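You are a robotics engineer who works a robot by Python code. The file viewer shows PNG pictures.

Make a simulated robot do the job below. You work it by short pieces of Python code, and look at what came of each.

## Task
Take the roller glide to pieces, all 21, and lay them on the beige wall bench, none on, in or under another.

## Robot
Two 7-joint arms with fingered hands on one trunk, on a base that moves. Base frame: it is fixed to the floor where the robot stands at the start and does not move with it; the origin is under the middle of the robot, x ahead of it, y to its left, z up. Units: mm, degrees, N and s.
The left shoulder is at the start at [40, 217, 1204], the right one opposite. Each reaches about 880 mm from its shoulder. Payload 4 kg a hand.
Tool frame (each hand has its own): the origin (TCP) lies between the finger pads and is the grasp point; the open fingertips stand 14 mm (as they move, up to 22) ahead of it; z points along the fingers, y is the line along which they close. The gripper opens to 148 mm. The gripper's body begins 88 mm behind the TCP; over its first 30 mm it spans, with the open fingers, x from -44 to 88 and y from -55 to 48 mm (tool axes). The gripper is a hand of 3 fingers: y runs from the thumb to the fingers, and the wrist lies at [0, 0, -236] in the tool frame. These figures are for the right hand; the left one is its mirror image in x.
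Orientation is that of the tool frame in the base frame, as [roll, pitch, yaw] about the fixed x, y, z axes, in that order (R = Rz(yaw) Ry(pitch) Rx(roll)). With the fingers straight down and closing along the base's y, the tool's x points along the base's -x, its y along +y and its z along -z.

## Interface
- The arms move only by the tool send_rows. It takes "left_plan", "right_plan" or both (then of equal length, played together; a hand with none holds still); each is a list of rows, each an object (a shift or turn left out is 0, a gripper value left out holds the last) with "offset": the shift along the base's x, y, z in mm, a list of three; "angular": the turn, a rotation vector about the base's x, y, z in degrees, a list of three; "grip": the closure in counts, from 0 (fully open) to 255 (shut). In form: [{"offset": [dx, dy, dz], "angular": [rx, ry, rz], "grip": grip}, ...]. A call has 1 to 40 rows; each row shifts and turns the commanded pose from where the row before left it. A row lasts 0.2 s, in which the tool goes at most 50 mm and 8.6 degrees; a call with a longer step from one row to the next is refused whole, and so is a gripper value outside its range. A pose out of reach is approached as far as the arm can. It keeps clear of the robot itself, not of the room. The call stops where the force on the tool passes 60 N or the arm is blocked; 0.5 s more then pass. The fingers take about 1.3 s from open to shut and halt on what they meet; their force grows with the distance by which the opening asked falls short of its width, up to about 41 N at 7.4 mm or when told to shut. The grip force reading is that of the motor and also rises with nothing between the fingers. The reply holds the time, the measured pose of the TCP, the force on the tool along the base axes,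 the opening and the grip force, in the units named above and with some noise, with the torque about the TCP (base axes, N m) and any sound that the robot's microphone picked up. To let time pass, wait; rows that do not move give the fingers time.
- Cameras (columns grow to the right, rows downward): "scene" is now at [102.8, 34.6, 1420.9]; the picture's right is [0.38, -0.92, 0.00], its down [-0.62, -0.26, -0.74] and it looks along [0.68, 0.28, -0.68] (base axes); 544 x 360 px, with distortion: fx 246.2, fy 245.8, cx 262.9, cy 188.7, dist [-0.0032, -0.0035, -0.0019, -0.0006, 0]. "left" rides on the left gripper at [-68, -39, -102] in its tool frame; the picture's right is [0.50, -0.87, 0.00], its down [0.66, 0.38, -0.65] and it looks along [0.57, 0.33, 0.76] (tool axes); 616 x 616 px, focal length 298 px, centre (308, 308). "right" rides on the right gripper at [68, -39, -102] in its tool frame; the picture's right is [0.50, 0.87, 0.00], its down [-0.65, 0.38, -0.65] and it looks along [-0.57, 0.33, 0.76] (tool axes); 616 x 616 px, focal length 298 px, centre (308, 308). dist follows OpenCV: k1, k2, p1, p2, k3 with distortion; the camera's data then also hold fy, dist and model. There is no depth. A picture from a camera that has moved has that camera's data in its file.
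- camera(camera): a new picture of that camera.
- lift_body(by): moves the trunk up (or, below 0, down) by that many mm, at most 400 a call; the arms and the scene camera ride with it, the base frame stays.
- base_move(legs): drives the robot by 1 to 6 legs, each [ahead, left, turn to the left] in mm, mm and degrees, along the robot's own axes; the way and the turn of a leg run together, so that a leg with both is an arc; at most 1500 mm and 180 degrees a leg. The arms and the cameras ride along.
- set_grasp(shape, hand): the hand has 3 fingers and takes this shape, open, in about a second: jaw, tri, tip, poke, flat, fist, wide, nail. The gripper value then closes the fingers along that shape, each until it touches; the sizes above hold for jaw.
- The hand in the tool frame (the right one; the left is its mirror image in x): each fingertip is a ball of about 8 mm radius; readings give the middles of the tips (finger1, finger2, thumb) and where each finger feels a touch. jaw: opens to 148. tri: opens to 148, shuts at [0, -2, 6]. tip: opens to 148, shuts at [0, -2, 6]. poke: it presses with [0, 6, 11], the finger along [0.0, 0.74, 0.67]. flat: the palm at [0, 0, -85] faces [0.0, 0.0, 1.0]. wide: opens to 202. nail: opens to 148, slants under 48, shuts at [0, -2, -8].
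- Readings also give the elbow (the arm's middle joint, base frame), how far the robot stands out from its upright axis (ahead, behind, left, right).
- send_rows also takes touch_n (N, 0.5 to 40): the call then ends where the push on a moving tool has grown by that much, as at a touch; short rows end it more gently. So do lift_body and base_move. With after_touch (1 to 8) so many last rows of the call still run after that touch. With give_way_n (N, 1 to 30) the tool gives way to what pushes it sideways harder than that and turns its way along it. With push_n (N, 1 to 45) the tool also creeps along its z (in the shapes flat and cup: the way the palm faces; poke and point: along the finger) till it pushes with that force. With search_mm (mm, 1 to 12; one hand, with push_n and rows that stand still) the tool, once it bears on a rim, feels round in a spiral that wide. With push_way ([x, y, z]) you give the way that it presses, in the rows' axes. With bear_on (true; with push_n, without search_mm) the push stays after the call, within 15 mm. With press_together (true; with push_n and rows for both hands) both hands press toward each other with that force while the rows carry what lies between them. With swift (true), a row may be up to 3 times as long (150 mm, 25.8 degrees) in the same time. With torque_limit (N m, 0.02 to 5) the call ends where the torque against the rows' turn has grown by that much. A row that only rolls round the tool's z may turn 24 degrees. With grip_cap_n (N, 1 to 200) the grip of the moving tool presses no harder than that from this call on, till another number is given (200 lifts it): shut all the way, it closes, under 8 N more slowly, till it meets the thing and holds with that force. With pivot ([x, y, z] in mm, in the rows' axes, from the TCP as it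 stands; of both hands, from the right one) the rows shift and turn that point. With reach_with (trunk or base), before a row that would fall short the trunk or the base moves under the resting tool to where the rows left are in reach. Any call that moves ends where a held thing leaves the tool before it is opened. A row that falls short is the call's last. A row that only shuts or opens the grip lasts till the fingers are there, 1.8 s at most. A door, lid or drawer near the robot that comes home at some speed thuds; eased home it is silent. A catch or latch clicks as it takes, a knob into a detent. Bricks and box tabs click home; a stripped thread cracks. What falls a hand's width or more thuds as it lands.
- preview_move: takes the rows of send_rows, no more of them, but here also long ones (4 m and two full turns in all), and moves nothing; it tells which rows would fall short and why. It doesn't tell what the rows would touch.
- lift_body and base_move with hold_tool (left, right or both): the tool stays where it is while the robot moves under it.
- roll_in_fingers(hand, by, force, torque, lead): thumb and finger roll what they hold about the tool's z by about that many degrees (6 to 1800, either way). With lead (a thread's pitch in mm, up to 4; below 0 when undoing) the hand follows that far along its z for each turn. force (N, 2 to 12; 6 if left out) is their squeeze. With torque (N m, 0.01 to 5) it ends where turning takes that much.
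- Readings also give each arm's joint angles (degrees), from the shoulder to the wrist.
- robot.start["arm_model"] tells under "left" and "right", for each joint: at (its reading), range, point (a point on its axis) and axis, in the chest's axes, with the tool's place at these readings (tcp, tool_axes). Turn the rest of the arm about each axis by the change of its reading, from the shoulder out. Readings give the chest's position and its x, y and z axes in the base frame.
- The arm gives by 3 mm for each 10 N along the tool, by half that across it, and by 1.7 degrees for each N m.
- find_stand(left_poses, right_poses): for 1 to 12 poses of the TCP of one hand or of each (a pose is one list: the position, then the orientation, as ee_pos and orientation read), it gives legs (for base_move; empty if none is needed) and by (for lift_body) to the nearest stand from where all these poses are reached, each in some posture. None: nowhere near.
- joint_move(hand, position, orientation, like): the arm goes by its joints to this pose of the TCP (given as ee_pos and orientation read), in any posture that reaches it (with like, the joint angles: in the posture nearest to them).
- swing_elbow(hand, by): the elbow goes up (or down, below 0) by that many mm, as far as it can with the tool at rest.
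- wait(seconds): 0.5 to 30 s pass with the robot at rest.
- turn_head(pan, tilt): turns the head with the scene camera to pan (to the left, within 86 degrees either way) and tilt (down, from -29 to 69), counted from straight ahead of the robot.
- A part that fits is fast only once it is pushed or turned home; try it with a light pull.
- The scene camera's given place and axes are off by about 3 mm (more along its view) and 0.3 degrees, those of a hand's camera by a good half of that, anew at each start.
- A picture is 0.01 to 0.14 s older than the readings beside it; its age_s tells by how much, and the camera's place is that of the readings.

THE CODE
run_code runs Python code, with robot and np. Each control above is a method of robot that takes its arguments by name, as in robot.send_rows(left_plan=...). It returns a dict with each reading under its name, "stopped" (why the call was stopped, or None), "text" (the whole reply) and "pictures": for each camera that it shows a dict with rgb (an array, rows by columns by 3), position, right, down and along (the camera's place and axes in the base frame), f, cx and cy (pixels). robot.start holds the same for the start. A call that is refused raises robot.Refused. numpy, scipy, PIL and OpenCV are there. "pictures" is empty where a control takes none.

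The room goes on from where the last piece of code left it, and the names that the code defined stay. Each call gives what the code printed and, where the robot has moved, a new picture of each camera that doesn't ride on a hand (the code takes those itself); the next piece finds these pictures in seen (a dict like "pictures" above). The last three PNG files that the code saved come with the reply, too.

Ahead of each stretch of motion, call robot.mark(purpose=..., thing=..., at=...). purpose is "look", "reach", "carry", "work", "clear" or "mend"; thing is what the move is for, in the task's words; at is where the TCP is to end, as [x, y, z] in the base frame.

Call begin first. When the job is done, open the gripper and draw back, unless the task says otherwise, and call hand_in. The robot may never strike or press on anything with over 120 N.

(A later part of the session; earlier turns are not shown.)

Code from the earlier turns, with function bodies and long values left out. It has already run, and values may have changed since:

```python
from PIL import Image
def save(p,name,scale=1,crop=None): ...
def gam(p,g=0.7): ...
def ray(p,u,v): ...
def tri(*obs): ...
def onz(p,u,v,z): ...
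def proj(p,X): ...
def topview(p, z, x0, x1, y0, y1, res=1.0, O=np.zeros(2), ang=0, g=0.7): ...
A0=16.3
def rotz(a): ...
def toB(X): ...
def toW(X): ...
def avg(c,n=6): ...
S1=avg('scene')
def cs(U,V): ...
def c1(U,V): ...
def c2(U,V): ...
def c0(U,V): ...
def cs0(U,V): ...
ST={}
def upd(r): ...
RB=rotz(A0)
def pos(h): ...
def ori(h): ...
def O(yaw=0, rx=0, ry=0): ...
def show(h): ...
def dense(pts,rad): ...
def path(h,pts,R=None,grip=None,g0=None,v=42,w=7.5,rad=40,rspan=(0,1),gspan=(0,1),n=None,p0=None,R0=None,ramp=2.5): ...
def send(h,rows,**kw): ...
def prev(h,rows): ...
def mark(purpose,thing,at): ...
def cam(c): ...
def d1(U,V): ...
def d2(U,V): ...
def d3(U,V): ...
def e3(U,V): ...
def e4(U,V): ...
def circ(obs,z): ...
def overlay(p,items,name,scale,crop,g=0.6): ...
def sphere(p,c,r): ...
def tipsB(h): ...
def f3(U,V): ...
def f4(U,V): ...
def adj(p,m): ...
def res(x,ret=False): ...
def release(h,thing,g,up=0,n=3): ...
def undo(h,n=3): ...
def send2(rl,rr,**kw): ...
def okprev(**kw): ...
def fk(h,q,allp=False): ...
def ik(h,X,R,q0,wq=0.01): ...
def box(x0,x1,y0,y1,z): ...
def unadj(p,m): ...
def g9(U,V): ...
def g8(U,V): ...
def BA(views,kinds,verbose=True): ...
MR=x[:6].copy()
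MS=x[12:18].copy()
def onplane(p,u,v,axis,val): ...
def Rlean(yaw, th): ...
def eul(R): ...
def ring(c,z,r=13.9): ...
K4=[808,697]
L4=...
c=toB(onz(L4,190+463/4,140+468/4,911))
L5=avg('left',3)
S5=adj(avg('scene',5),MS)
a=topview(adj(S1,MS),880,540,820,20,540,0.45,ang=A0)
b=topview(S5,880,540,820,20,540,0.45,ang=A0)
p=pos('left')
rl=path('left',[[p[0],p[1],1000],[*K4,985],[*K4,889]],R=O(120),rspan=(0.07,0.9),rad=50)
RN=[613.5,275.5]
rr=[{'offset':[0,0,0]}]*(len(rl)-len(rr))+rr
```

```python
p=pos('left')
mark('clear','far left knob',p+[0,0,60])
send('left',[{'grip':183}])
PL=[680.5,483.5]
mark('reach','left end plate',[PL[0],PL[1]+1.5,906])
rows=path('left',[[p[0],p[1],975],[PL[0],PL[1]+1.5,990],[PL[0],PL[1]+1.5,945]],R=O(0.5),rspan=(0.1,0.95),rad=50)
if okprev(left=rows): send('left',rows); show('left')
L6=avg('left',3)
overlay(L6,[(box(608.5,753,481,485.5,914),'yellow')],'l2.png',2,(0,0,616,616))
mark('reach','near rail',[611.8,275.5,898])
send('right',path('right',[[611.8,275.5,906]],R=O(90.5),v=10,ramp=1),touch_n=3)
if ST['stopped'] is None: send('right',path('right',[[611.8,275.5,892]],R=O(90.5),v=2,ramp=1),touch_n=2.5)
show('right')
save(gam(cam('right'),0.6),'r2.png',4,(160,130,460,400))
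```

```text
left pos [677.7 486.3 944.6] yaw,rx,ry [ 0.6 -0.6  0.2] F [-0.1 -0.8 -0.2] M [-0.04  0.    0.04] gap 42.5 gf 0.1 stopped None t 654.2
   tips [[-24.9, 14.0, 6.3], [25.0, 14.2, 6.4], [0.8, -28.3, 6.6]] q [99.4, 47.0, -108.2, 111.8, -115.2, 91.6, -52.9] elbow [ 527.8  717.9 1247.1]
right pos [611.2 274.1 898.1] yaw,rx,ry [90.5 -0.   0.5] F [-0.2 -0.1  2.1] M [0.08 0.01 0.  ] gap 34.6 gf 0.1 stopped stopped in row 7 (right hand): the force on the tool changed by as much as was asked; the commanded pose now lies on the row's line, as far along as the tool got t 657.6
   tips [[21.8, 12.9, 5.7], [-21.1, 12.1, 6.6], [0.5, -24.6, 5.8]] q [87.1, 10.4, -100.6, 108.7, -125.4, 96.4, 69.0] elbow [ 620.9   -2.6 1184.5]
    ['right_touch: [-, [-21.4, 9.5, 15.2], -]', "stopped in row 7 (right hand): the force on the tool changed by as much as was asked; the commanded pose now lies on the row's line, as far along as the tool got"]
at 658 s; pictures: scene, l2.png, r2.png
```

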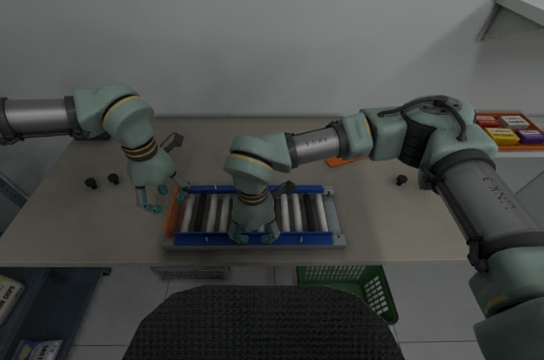

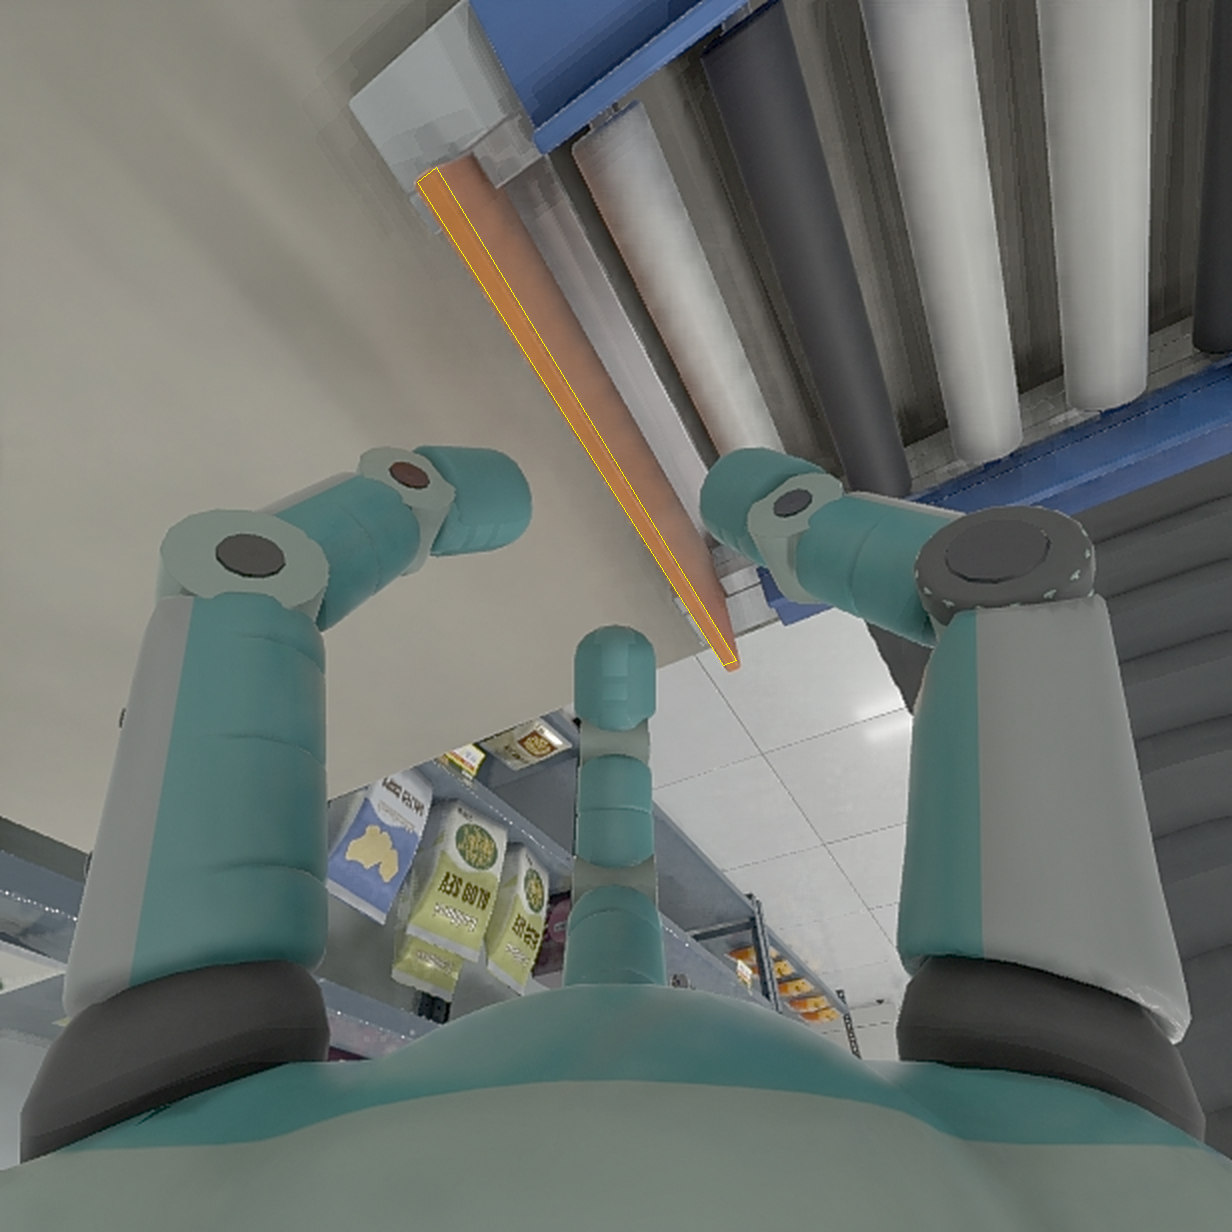

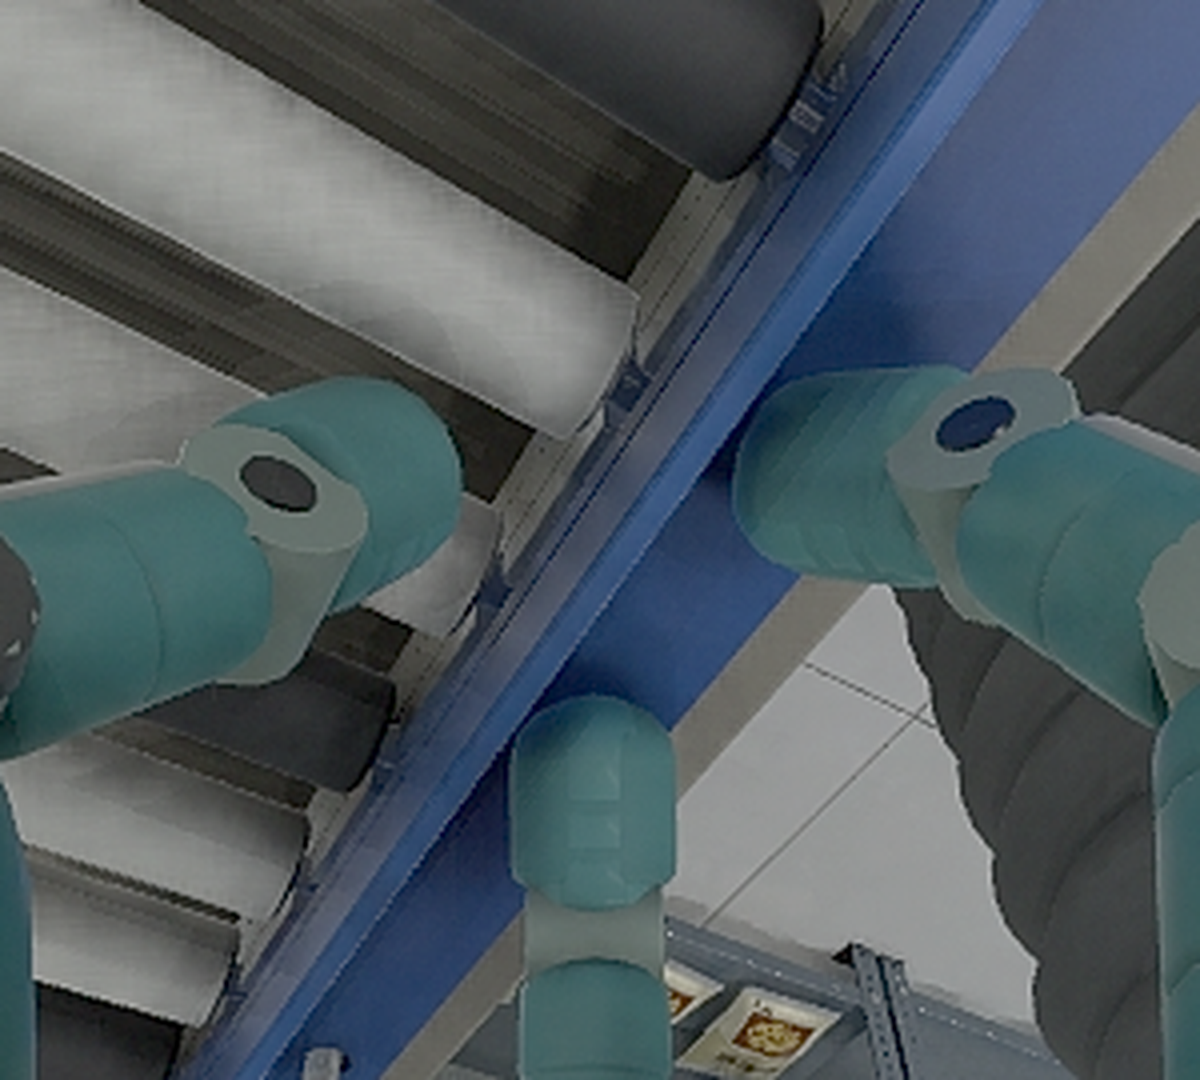

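```python
send('right',[{'offset':[float(a) for a in RB@np.array([0,1.0,0.7])],'grip':200},{'grip':255}],grip_cap_n=22); show('right')
save(gam(cam('right'),0.6),'r1.png',3,(160,130,460,400))
p=pos('right')
mark('carry','near rail',[825,75,868])
send('right',path('right',[p+[0,0,20]],v=4,ramp=1.5),touch_n=8); show('right')
save(gam(cam('right'),0.6),'r2.png',2)
save(gam(avg('scene',3),0.6),'s.png',6,(150,150,370,270))
```

```text
right pos [611.6 274.5 898.7] yaw,rx,ry [90.7 -0.2  0.3] F [-0.  -0.4  0. ] M [0.02 0.04 0.02] gap 23.5 gf 0.1 stopped None t 658.8
   tips [[10.9, 7.4, 5.6], [-17.7, 10.5, 4.7], [0.2, -22.5, 4.9]] q [87.2, 10.3, -100.6, 108.7, -125.4, 96.5, 69.0] elbow [ 620.2    0.1 1187.9]
right pos [611.9 277.  920.8] yaw,rx,ry [90.8 -0.2  0.3] F [ 0.9 -0.2 -0.5] M [-0.02  0.02  0.05] gap 16.4 gf 21.8 stopped None t 660.7
   tips [[1.2, 2.0, 2.7], [-9.5, 2.9, 0.9], [0.4, -12.0, 2.6]] q [89.4, 10.3, -99.0, 109.2, -123.4, 98.0, 68.4] elbow [ 620.5   -0.5 1201.7]
    ['right_touch: [-, -, [0.0, -7.1, 3.7]]']
at 661 s; pictures: scene, r1.png, r2.png, s.png
```

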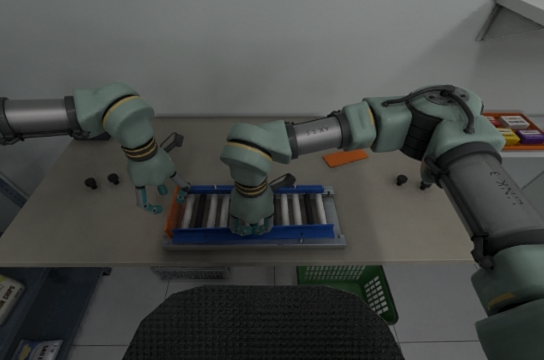

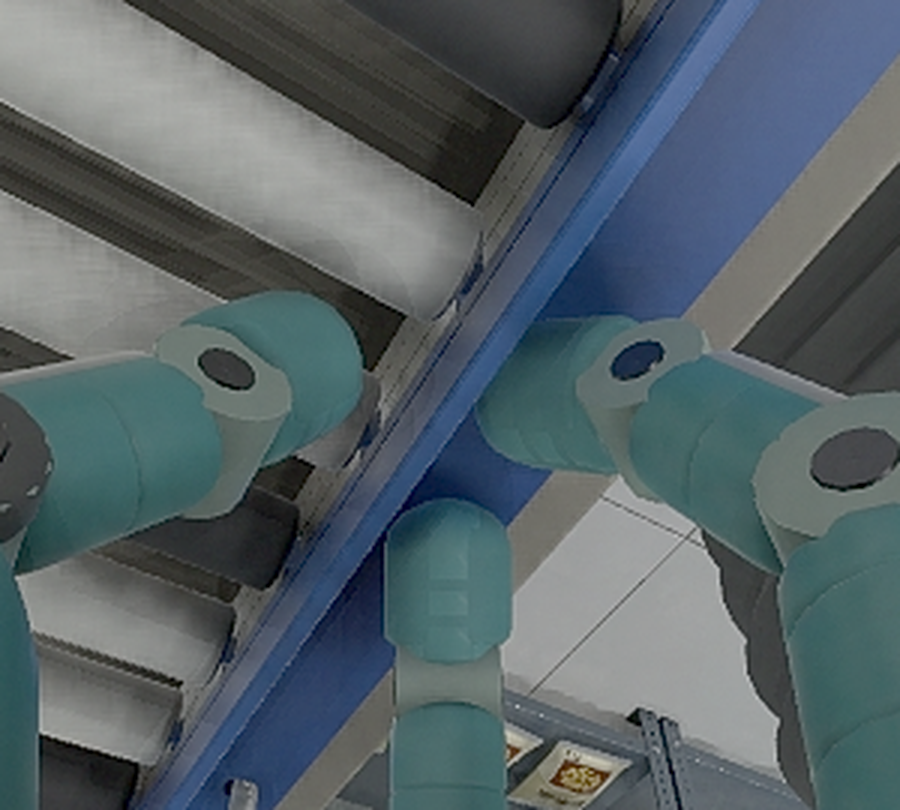

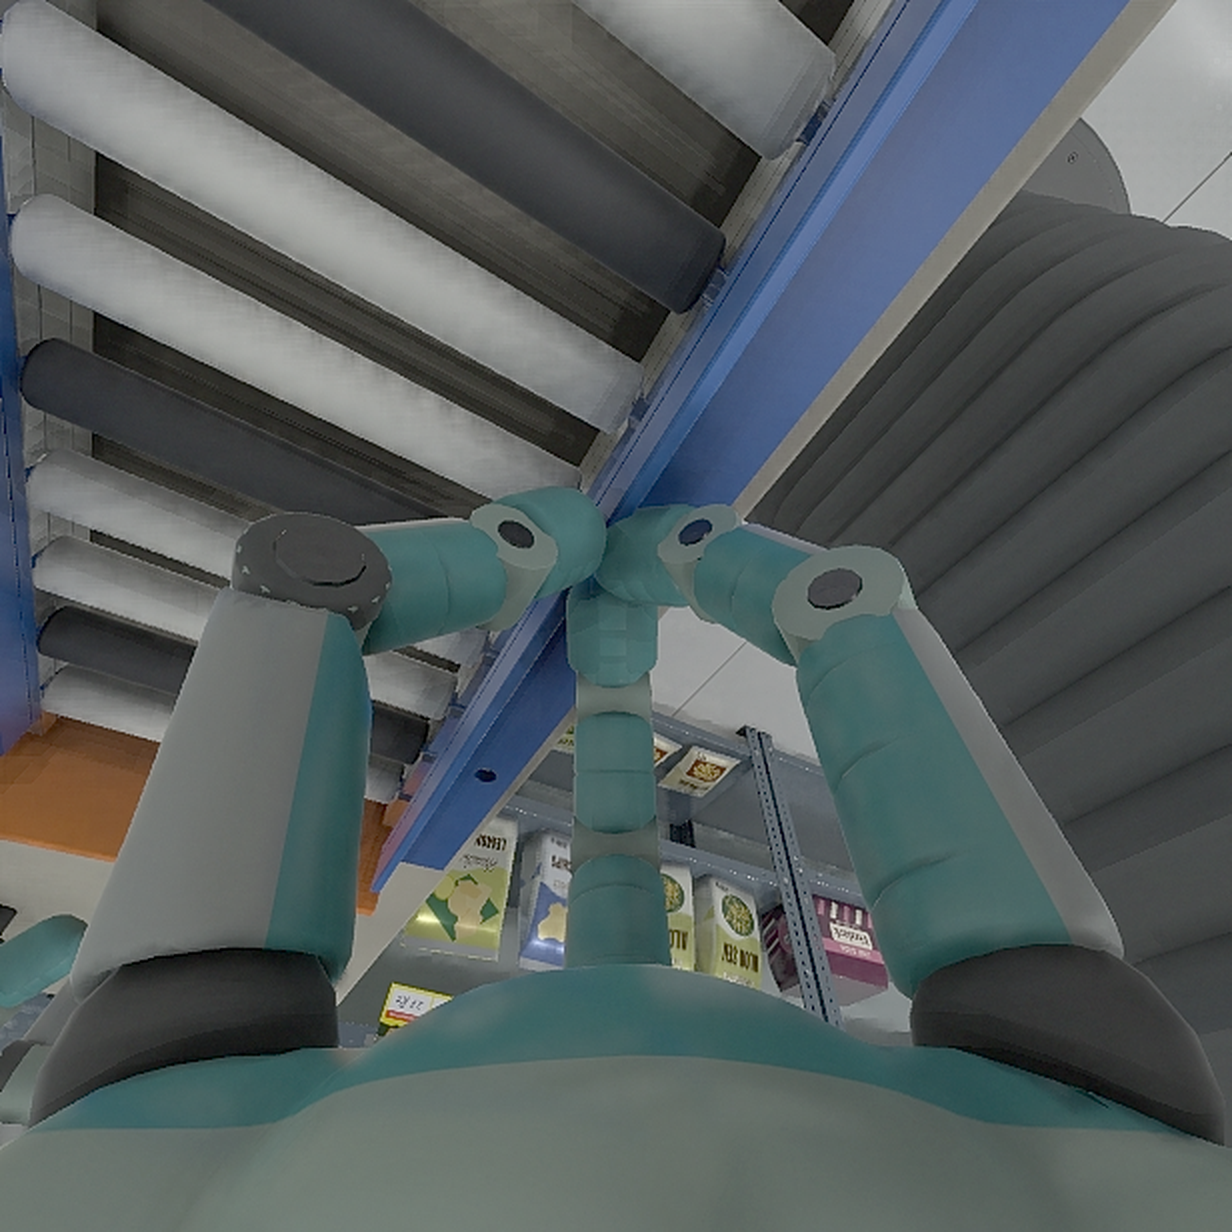

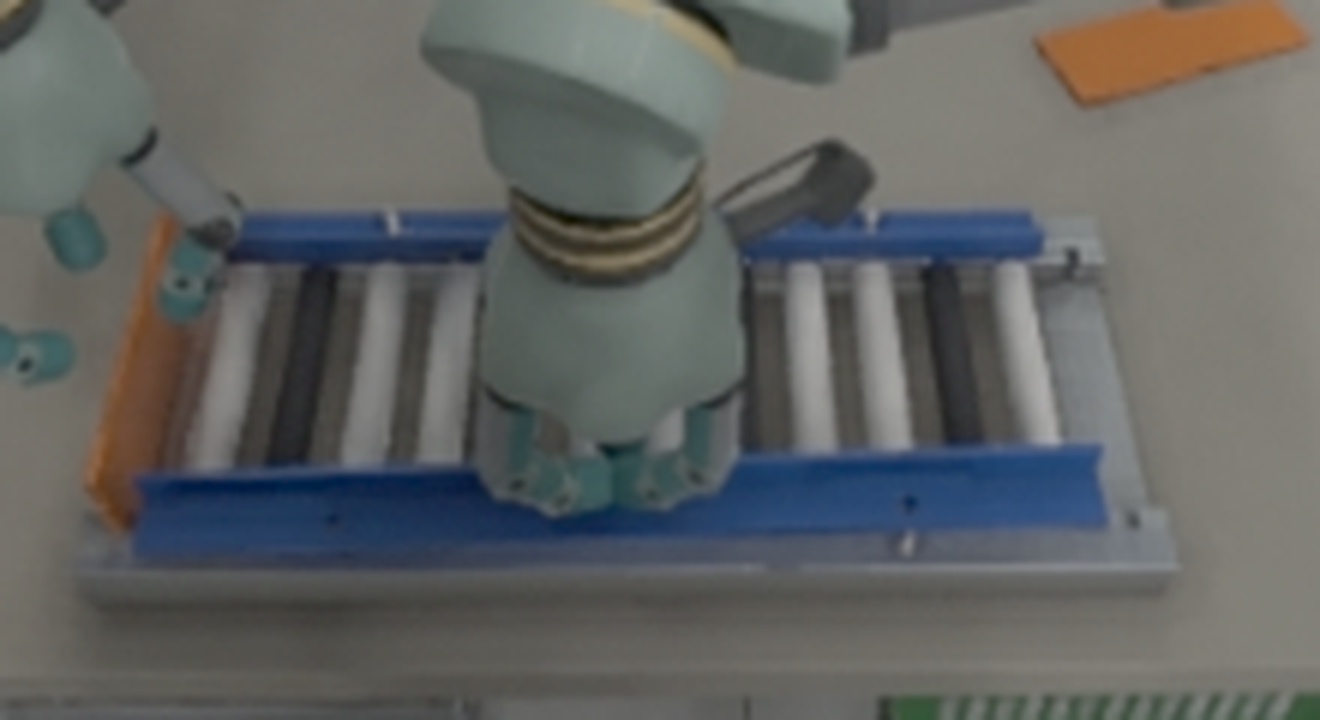

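```python
R12=adj(avg('right',3),MR);S6=adj(avg('scene',5),MS);L7=avg('left',3)
save(gam(R12,0.5),'r1.png',8,(230,200,400,350))
save(gam(R12,0.5),'r2.png',8,(170,330,310,460))
save(gam(L7,0.6),'l1.png',5,(340,160,616,360))
print(ST['text'])
```

```text
clock: 660.7
left_ee_pos: [514.1, 657.0, 944.5]
left_orientation: [-179.6, -0.2, -163.0]
left_contact_force: [-0.2, 0.1, -0.4]
left_moment: [0.01, 0.0, 0.02]
left_finger_gap: 42.5
left_gripper_force: 0.0
left_shape: tip
left_fingertips: [[-24.9, 14.0, 6.3], [25.0, 14.2, 6.4], [0.8, -28.3, 6.6]]
left_joint angles: [99.4, 47.0, -108.2, 111.8, -115.2, 91.6, -52.9]
left_elbow: [305.1, 837.2, 1247.1]
right_ee_pos: [509.6, 437.6, 920.8]
right_orientation: [179.7, -0.2, -72.9]
right_contact_force: [0.9, 0.1, -0.5]
right_moment: [-0.02, 0.01, 0.05]
right_finger_gap: 16.4
right_gripper_force: 21.8
right_shape: tip
right_fingertips: [[1.2, 2.0, 2.7], [-9.5, 2.9, 0.9], [0.4, -12.0, 2.6]]
right_touch: [-, -, [0.0, -7.1, 3.7]]
right_joint angles: [89.4, 10.3, -99.0, 109.2, -123.4, 98.0, 68.4]
right_elbow: [595.7, 173.7, 1201.7]
right joints allow a turn about the tool's z of: [130.0, -250.0]
trunk travel left (down, up): [-380.0, 126.0]
robot x, y, heading: [134.9, 304.4, 16.0]
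stands out: [556.0, 276.0, 538.0, 312.0]
chest position: [142.4, 307.8, 1209.4]
chest axes: [[0.9606, 0.278, -0.0048], [-0.278, 0.9606, -0.0012], [0.0043, 0.0025, 1.0]]
head pan, tilt: [-0.1, 50.1]
at 661 s; pictures: r1.png, r2.png, l1.png
```

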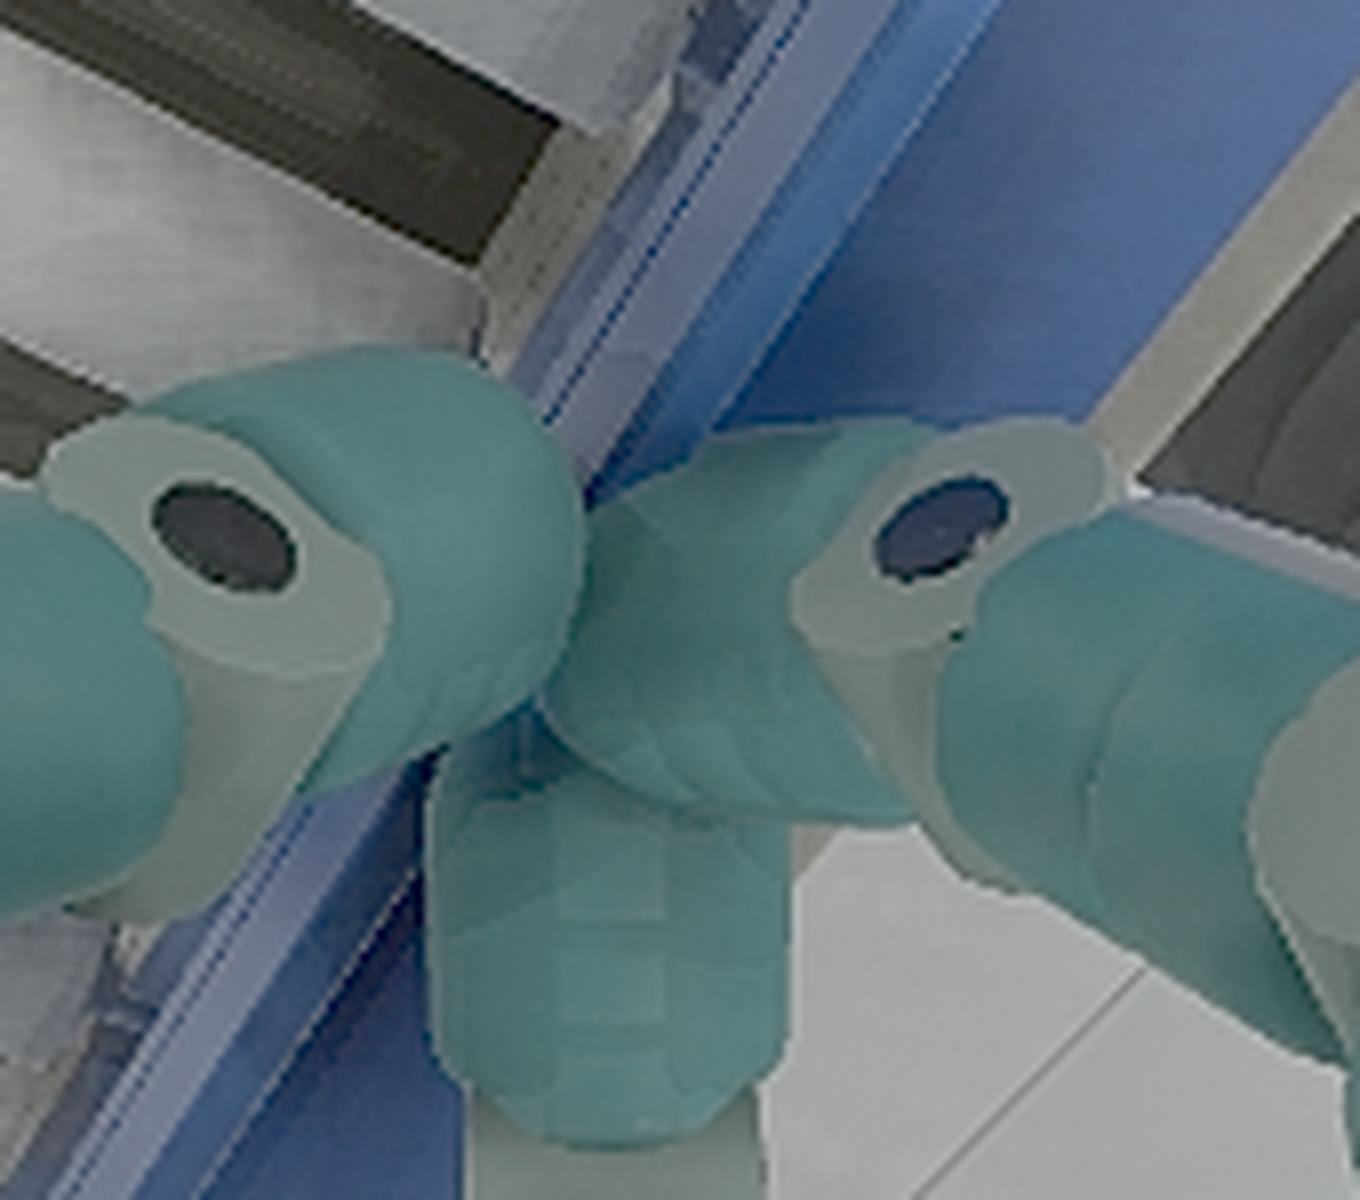

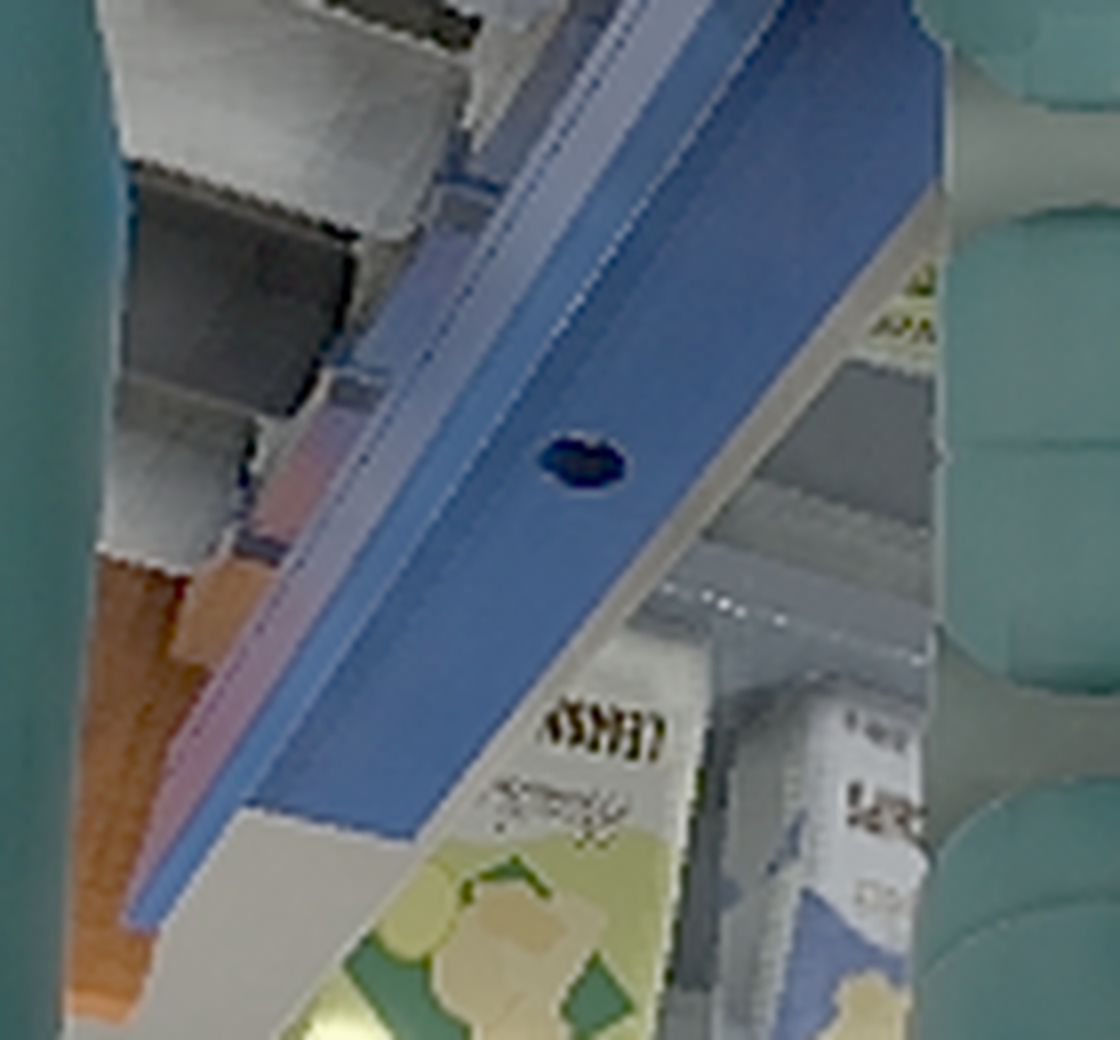

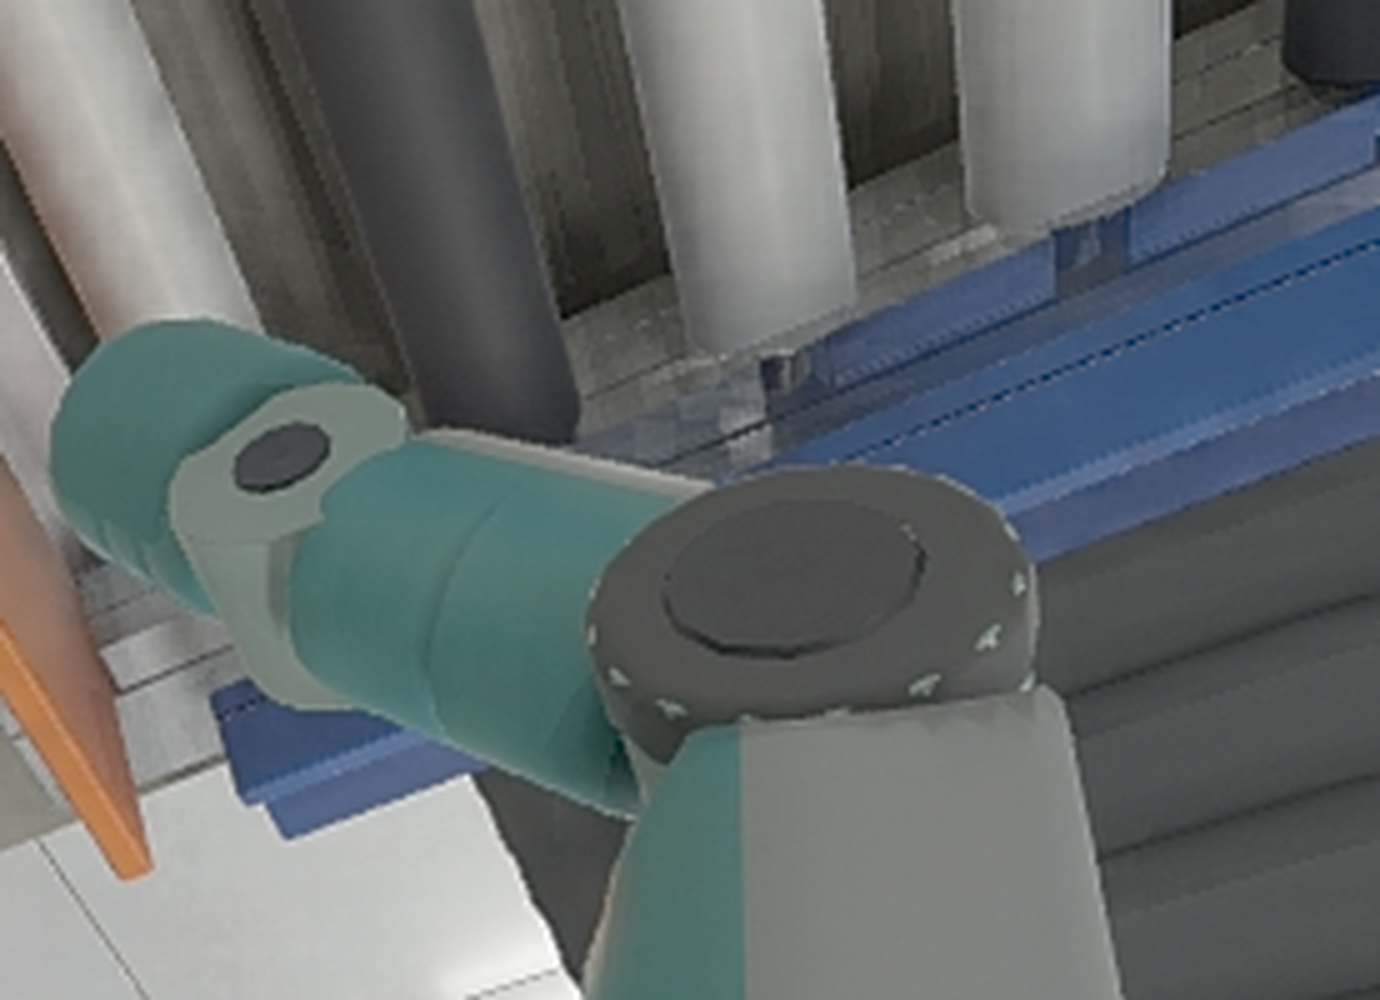

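```python
a=tri((R12,170+140/8,330+925/8),(L7,340+250/5,160+803/5),(S6,150+135/6,150+478/6));print(toB(a[0]),a[1])
b=tri((R12,170+412/8,330+840/8),(L7,340+288/5,160+838/5),(S6,150+133/6,150+556/6));print(toB(b[0]),b[1])
h=tri((R12,170+583/8,330+462/8),(S6,150+333/6,150+520/6));print('hole',toB(h[0]),h[1])
# lip top centre line seen by the hand camera, cut with planes x=const
for xl in [613,615,617]:
    print(xl,[onplane(R12,u,v,0,xl) for u,v in [(230+945/8,200+0/8),(230+680/8,200+400/8),(230+165/8,200+1200/8),(957/2,0)]])
print(onplane(S6,150+1100/6,150+448/6,1,88),onplane(S6,150+1100/6,150+448/6,0,615),onplane(S6,150+1107/6,150+523/6,0,590))
print(tipsB('right'))
```

```text
[611.2 465.9 914.5] [1.1, 0.7, 0.8]
[586.2 465.4 899.3] [1.5, 0.3, 1.5]
hole [599.4 389.2 901.4] [0.1, 0.1]
613 [array([613. , 245.6, 899.6]), array([613. , 271.7, 901.1]), array([613. , 342.6, 908. ]), array([613., 178., 894.])]
615 [array([615. , 244. , 905.8]), array([615. , 268.8, 907.2]), array([615. , 336. , 913.8]), array([615. , 179.9, 900.6])]
617 [array([617. , 242.3, 912.1]), array([617. , 265.8, 913.4]), array([617. , 329.4, 919.6]), array([617. , 181.7, 907.1])]
[623.4  88.  915.9] [615.   92.6 929.7] [590.   91.5 916.4]
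[array([609.93950085, 275.74565666, 918.11471411]), array([608.89954235, 286.43841321, 919.88204083]), array([623.92729686, 276.74114214, 918.13861656])]
at 661 s; pictures: none, as the robot has not moved
```

```python
p=pos('right');RA=[828,75]
mark('carry','near rail',[*RA,871])
rows=path('right',[[p[0]+15,p[1]-14,930],[815,87,929],[*RA,915],[*RA,882]],R=O(89),v=20,rad=12,ramp=4)
if okprev(right=rows):
    send('right',rows); show('right')
    save(gam(cam('right'),0.6),'r1.png',1.5)
    if ST['stopped'] is None:
        send('right',path('right',[[*RA,865]],R=O(89),v=2.5,ramp=1),touch_n=1.8); show('right')
    save(gam(cam('right'),0.6),'r2.png',1.5)
    save(gam(avg('scene',3),0.6),'s.png',4,(150,110,450,270))
```

```text
right pos [813.3  86.6 924.7] yaw,rx,ry [88.9  0.4 -0.3] F [ 0.1 -0.8 -0.4] M [-0.01 -0.02  0.  ] gap 3.1 gf 0.0 stopped stopped in row 18 (right hand): the held thing left the tool; the commanded pose is now the measured one t 664.6
   tips [[4.4, 1.6, 6.3], [-10.3, 4.5, 6.3], [0.3, -12.3, 5.5]] q [92.3, 25.5, -103.6, 73.5, -112.2, 93.0, 20.3] elbow [ 596.7  -92.3 1215.2]
    ['stopped in row 18 (right hand): the held thing left the tool; the commanded pose is now the measured one']
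at 665 s; pictures: scene, r1.png, r2.png, s.png
```

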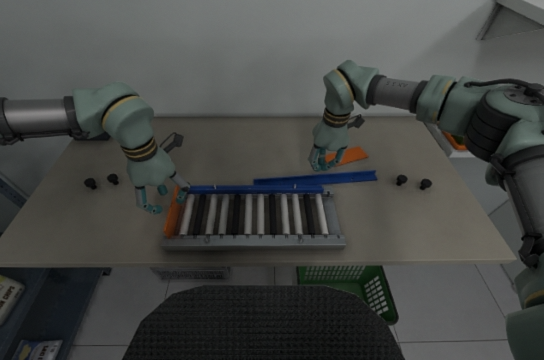

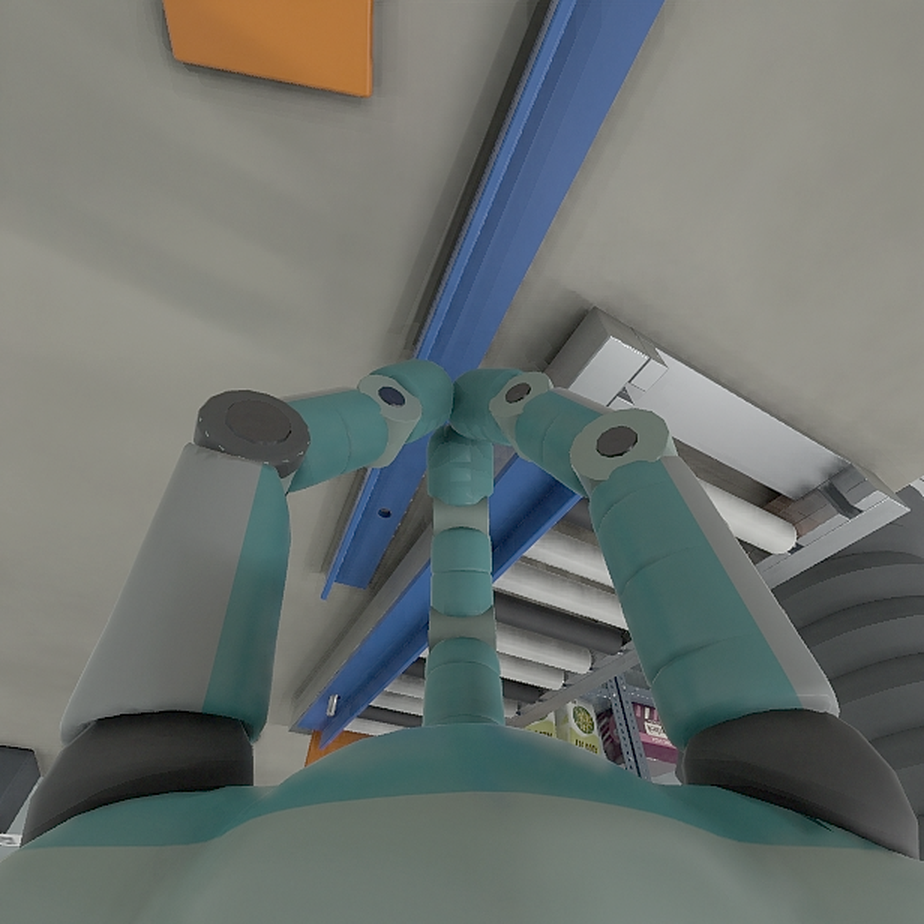

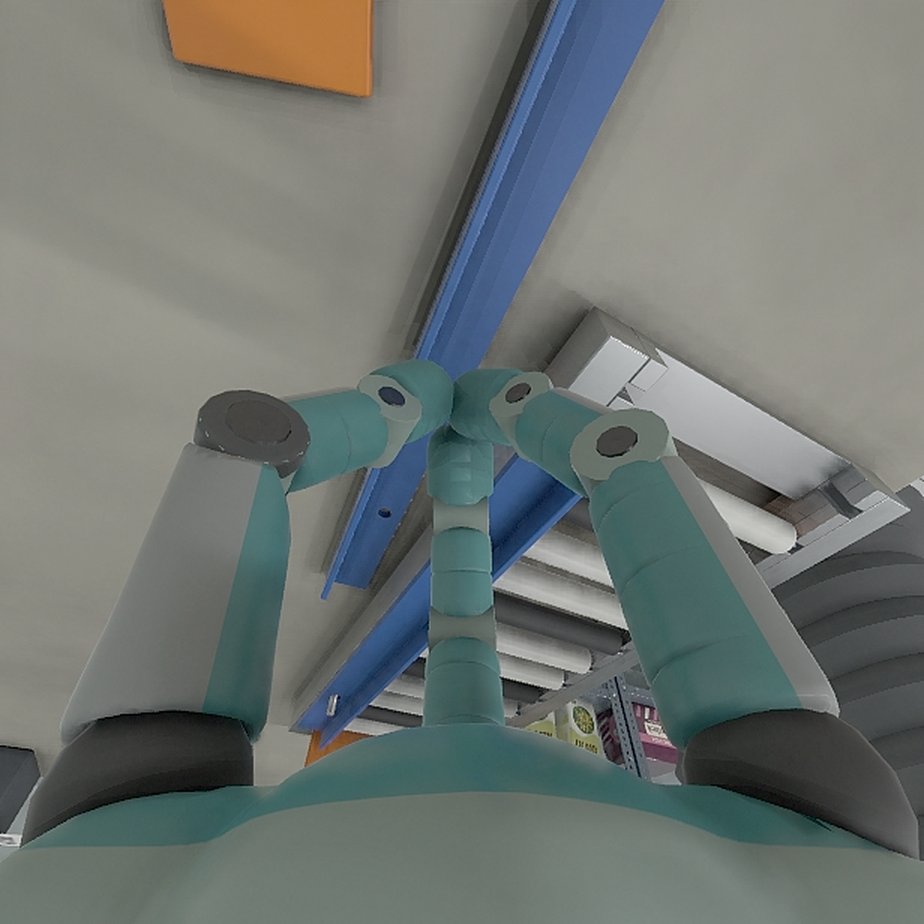

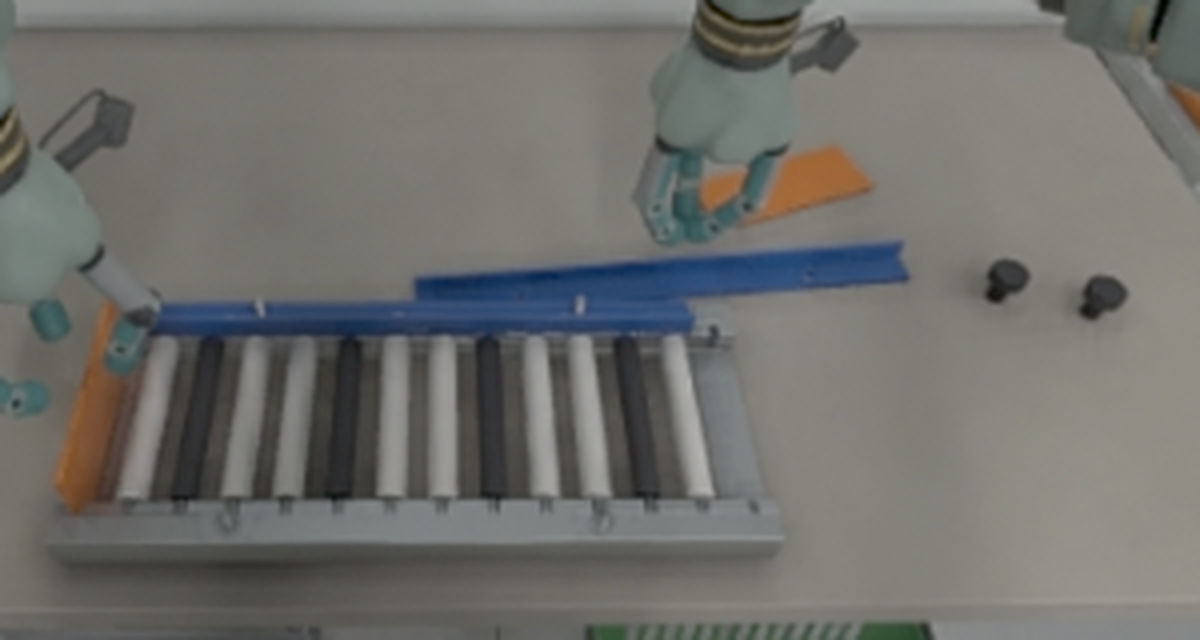

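```python
print(ST['text'].split('head pan')[1])
R13=adj(avg('right',3),MR);S7=adj(avg('scene',5),MS)
print('rail left flange corner',toB(onz(R13,367/1.5,588/1.5,853)),'lip top left',toB(onz(R13,323/1.5,598/1.5,865)),'hole',toB(onz(R13,385/1.5,513/1.5,853)))
print('frame FR bottom',toB(onz(R13,594/1.5,307/1.5,852)),'top',toB(onz(R13,612/1.5,336/1.5,879)))
print('rail right end',toB(onz(S7,150+908/4,110+280/4,852)),toB(onz(S7,150+903/4,110+242/4,865)))
print('plate corners',toB(onz(R13,370/1.5,95/1.5,852)),toB(onz(R13,175/1.5,60/1.5,852)))
a=topview(R13,853,640,940,-150,400,0.45,ang=A0)
Image.fromarray(a).save('t.png')
save(gam(R13,0.6),'r1.png',7,(340,190,616,400))
```

```text
, tilt: [-0.1, 50.1]
stopped in row 18 (right hand): the held thing left the tool; the commanded pose is now the measured one
rail left flange corner [778.9 284.5 853. ] lip top left [804.6 290.8 865. ] hole [796.9 208.6 853. ]
frame FR bottom [770.6  58.6 852. ] top [770.8  57.8 879. ]
rail right end [822.  -97.7 852. ] [850.  -97.5 865. ]
plate corners [870.9  40.5 852. ] [922.8  60.1 852. ]
at 665 s; pictures: t.png, r1.png
```

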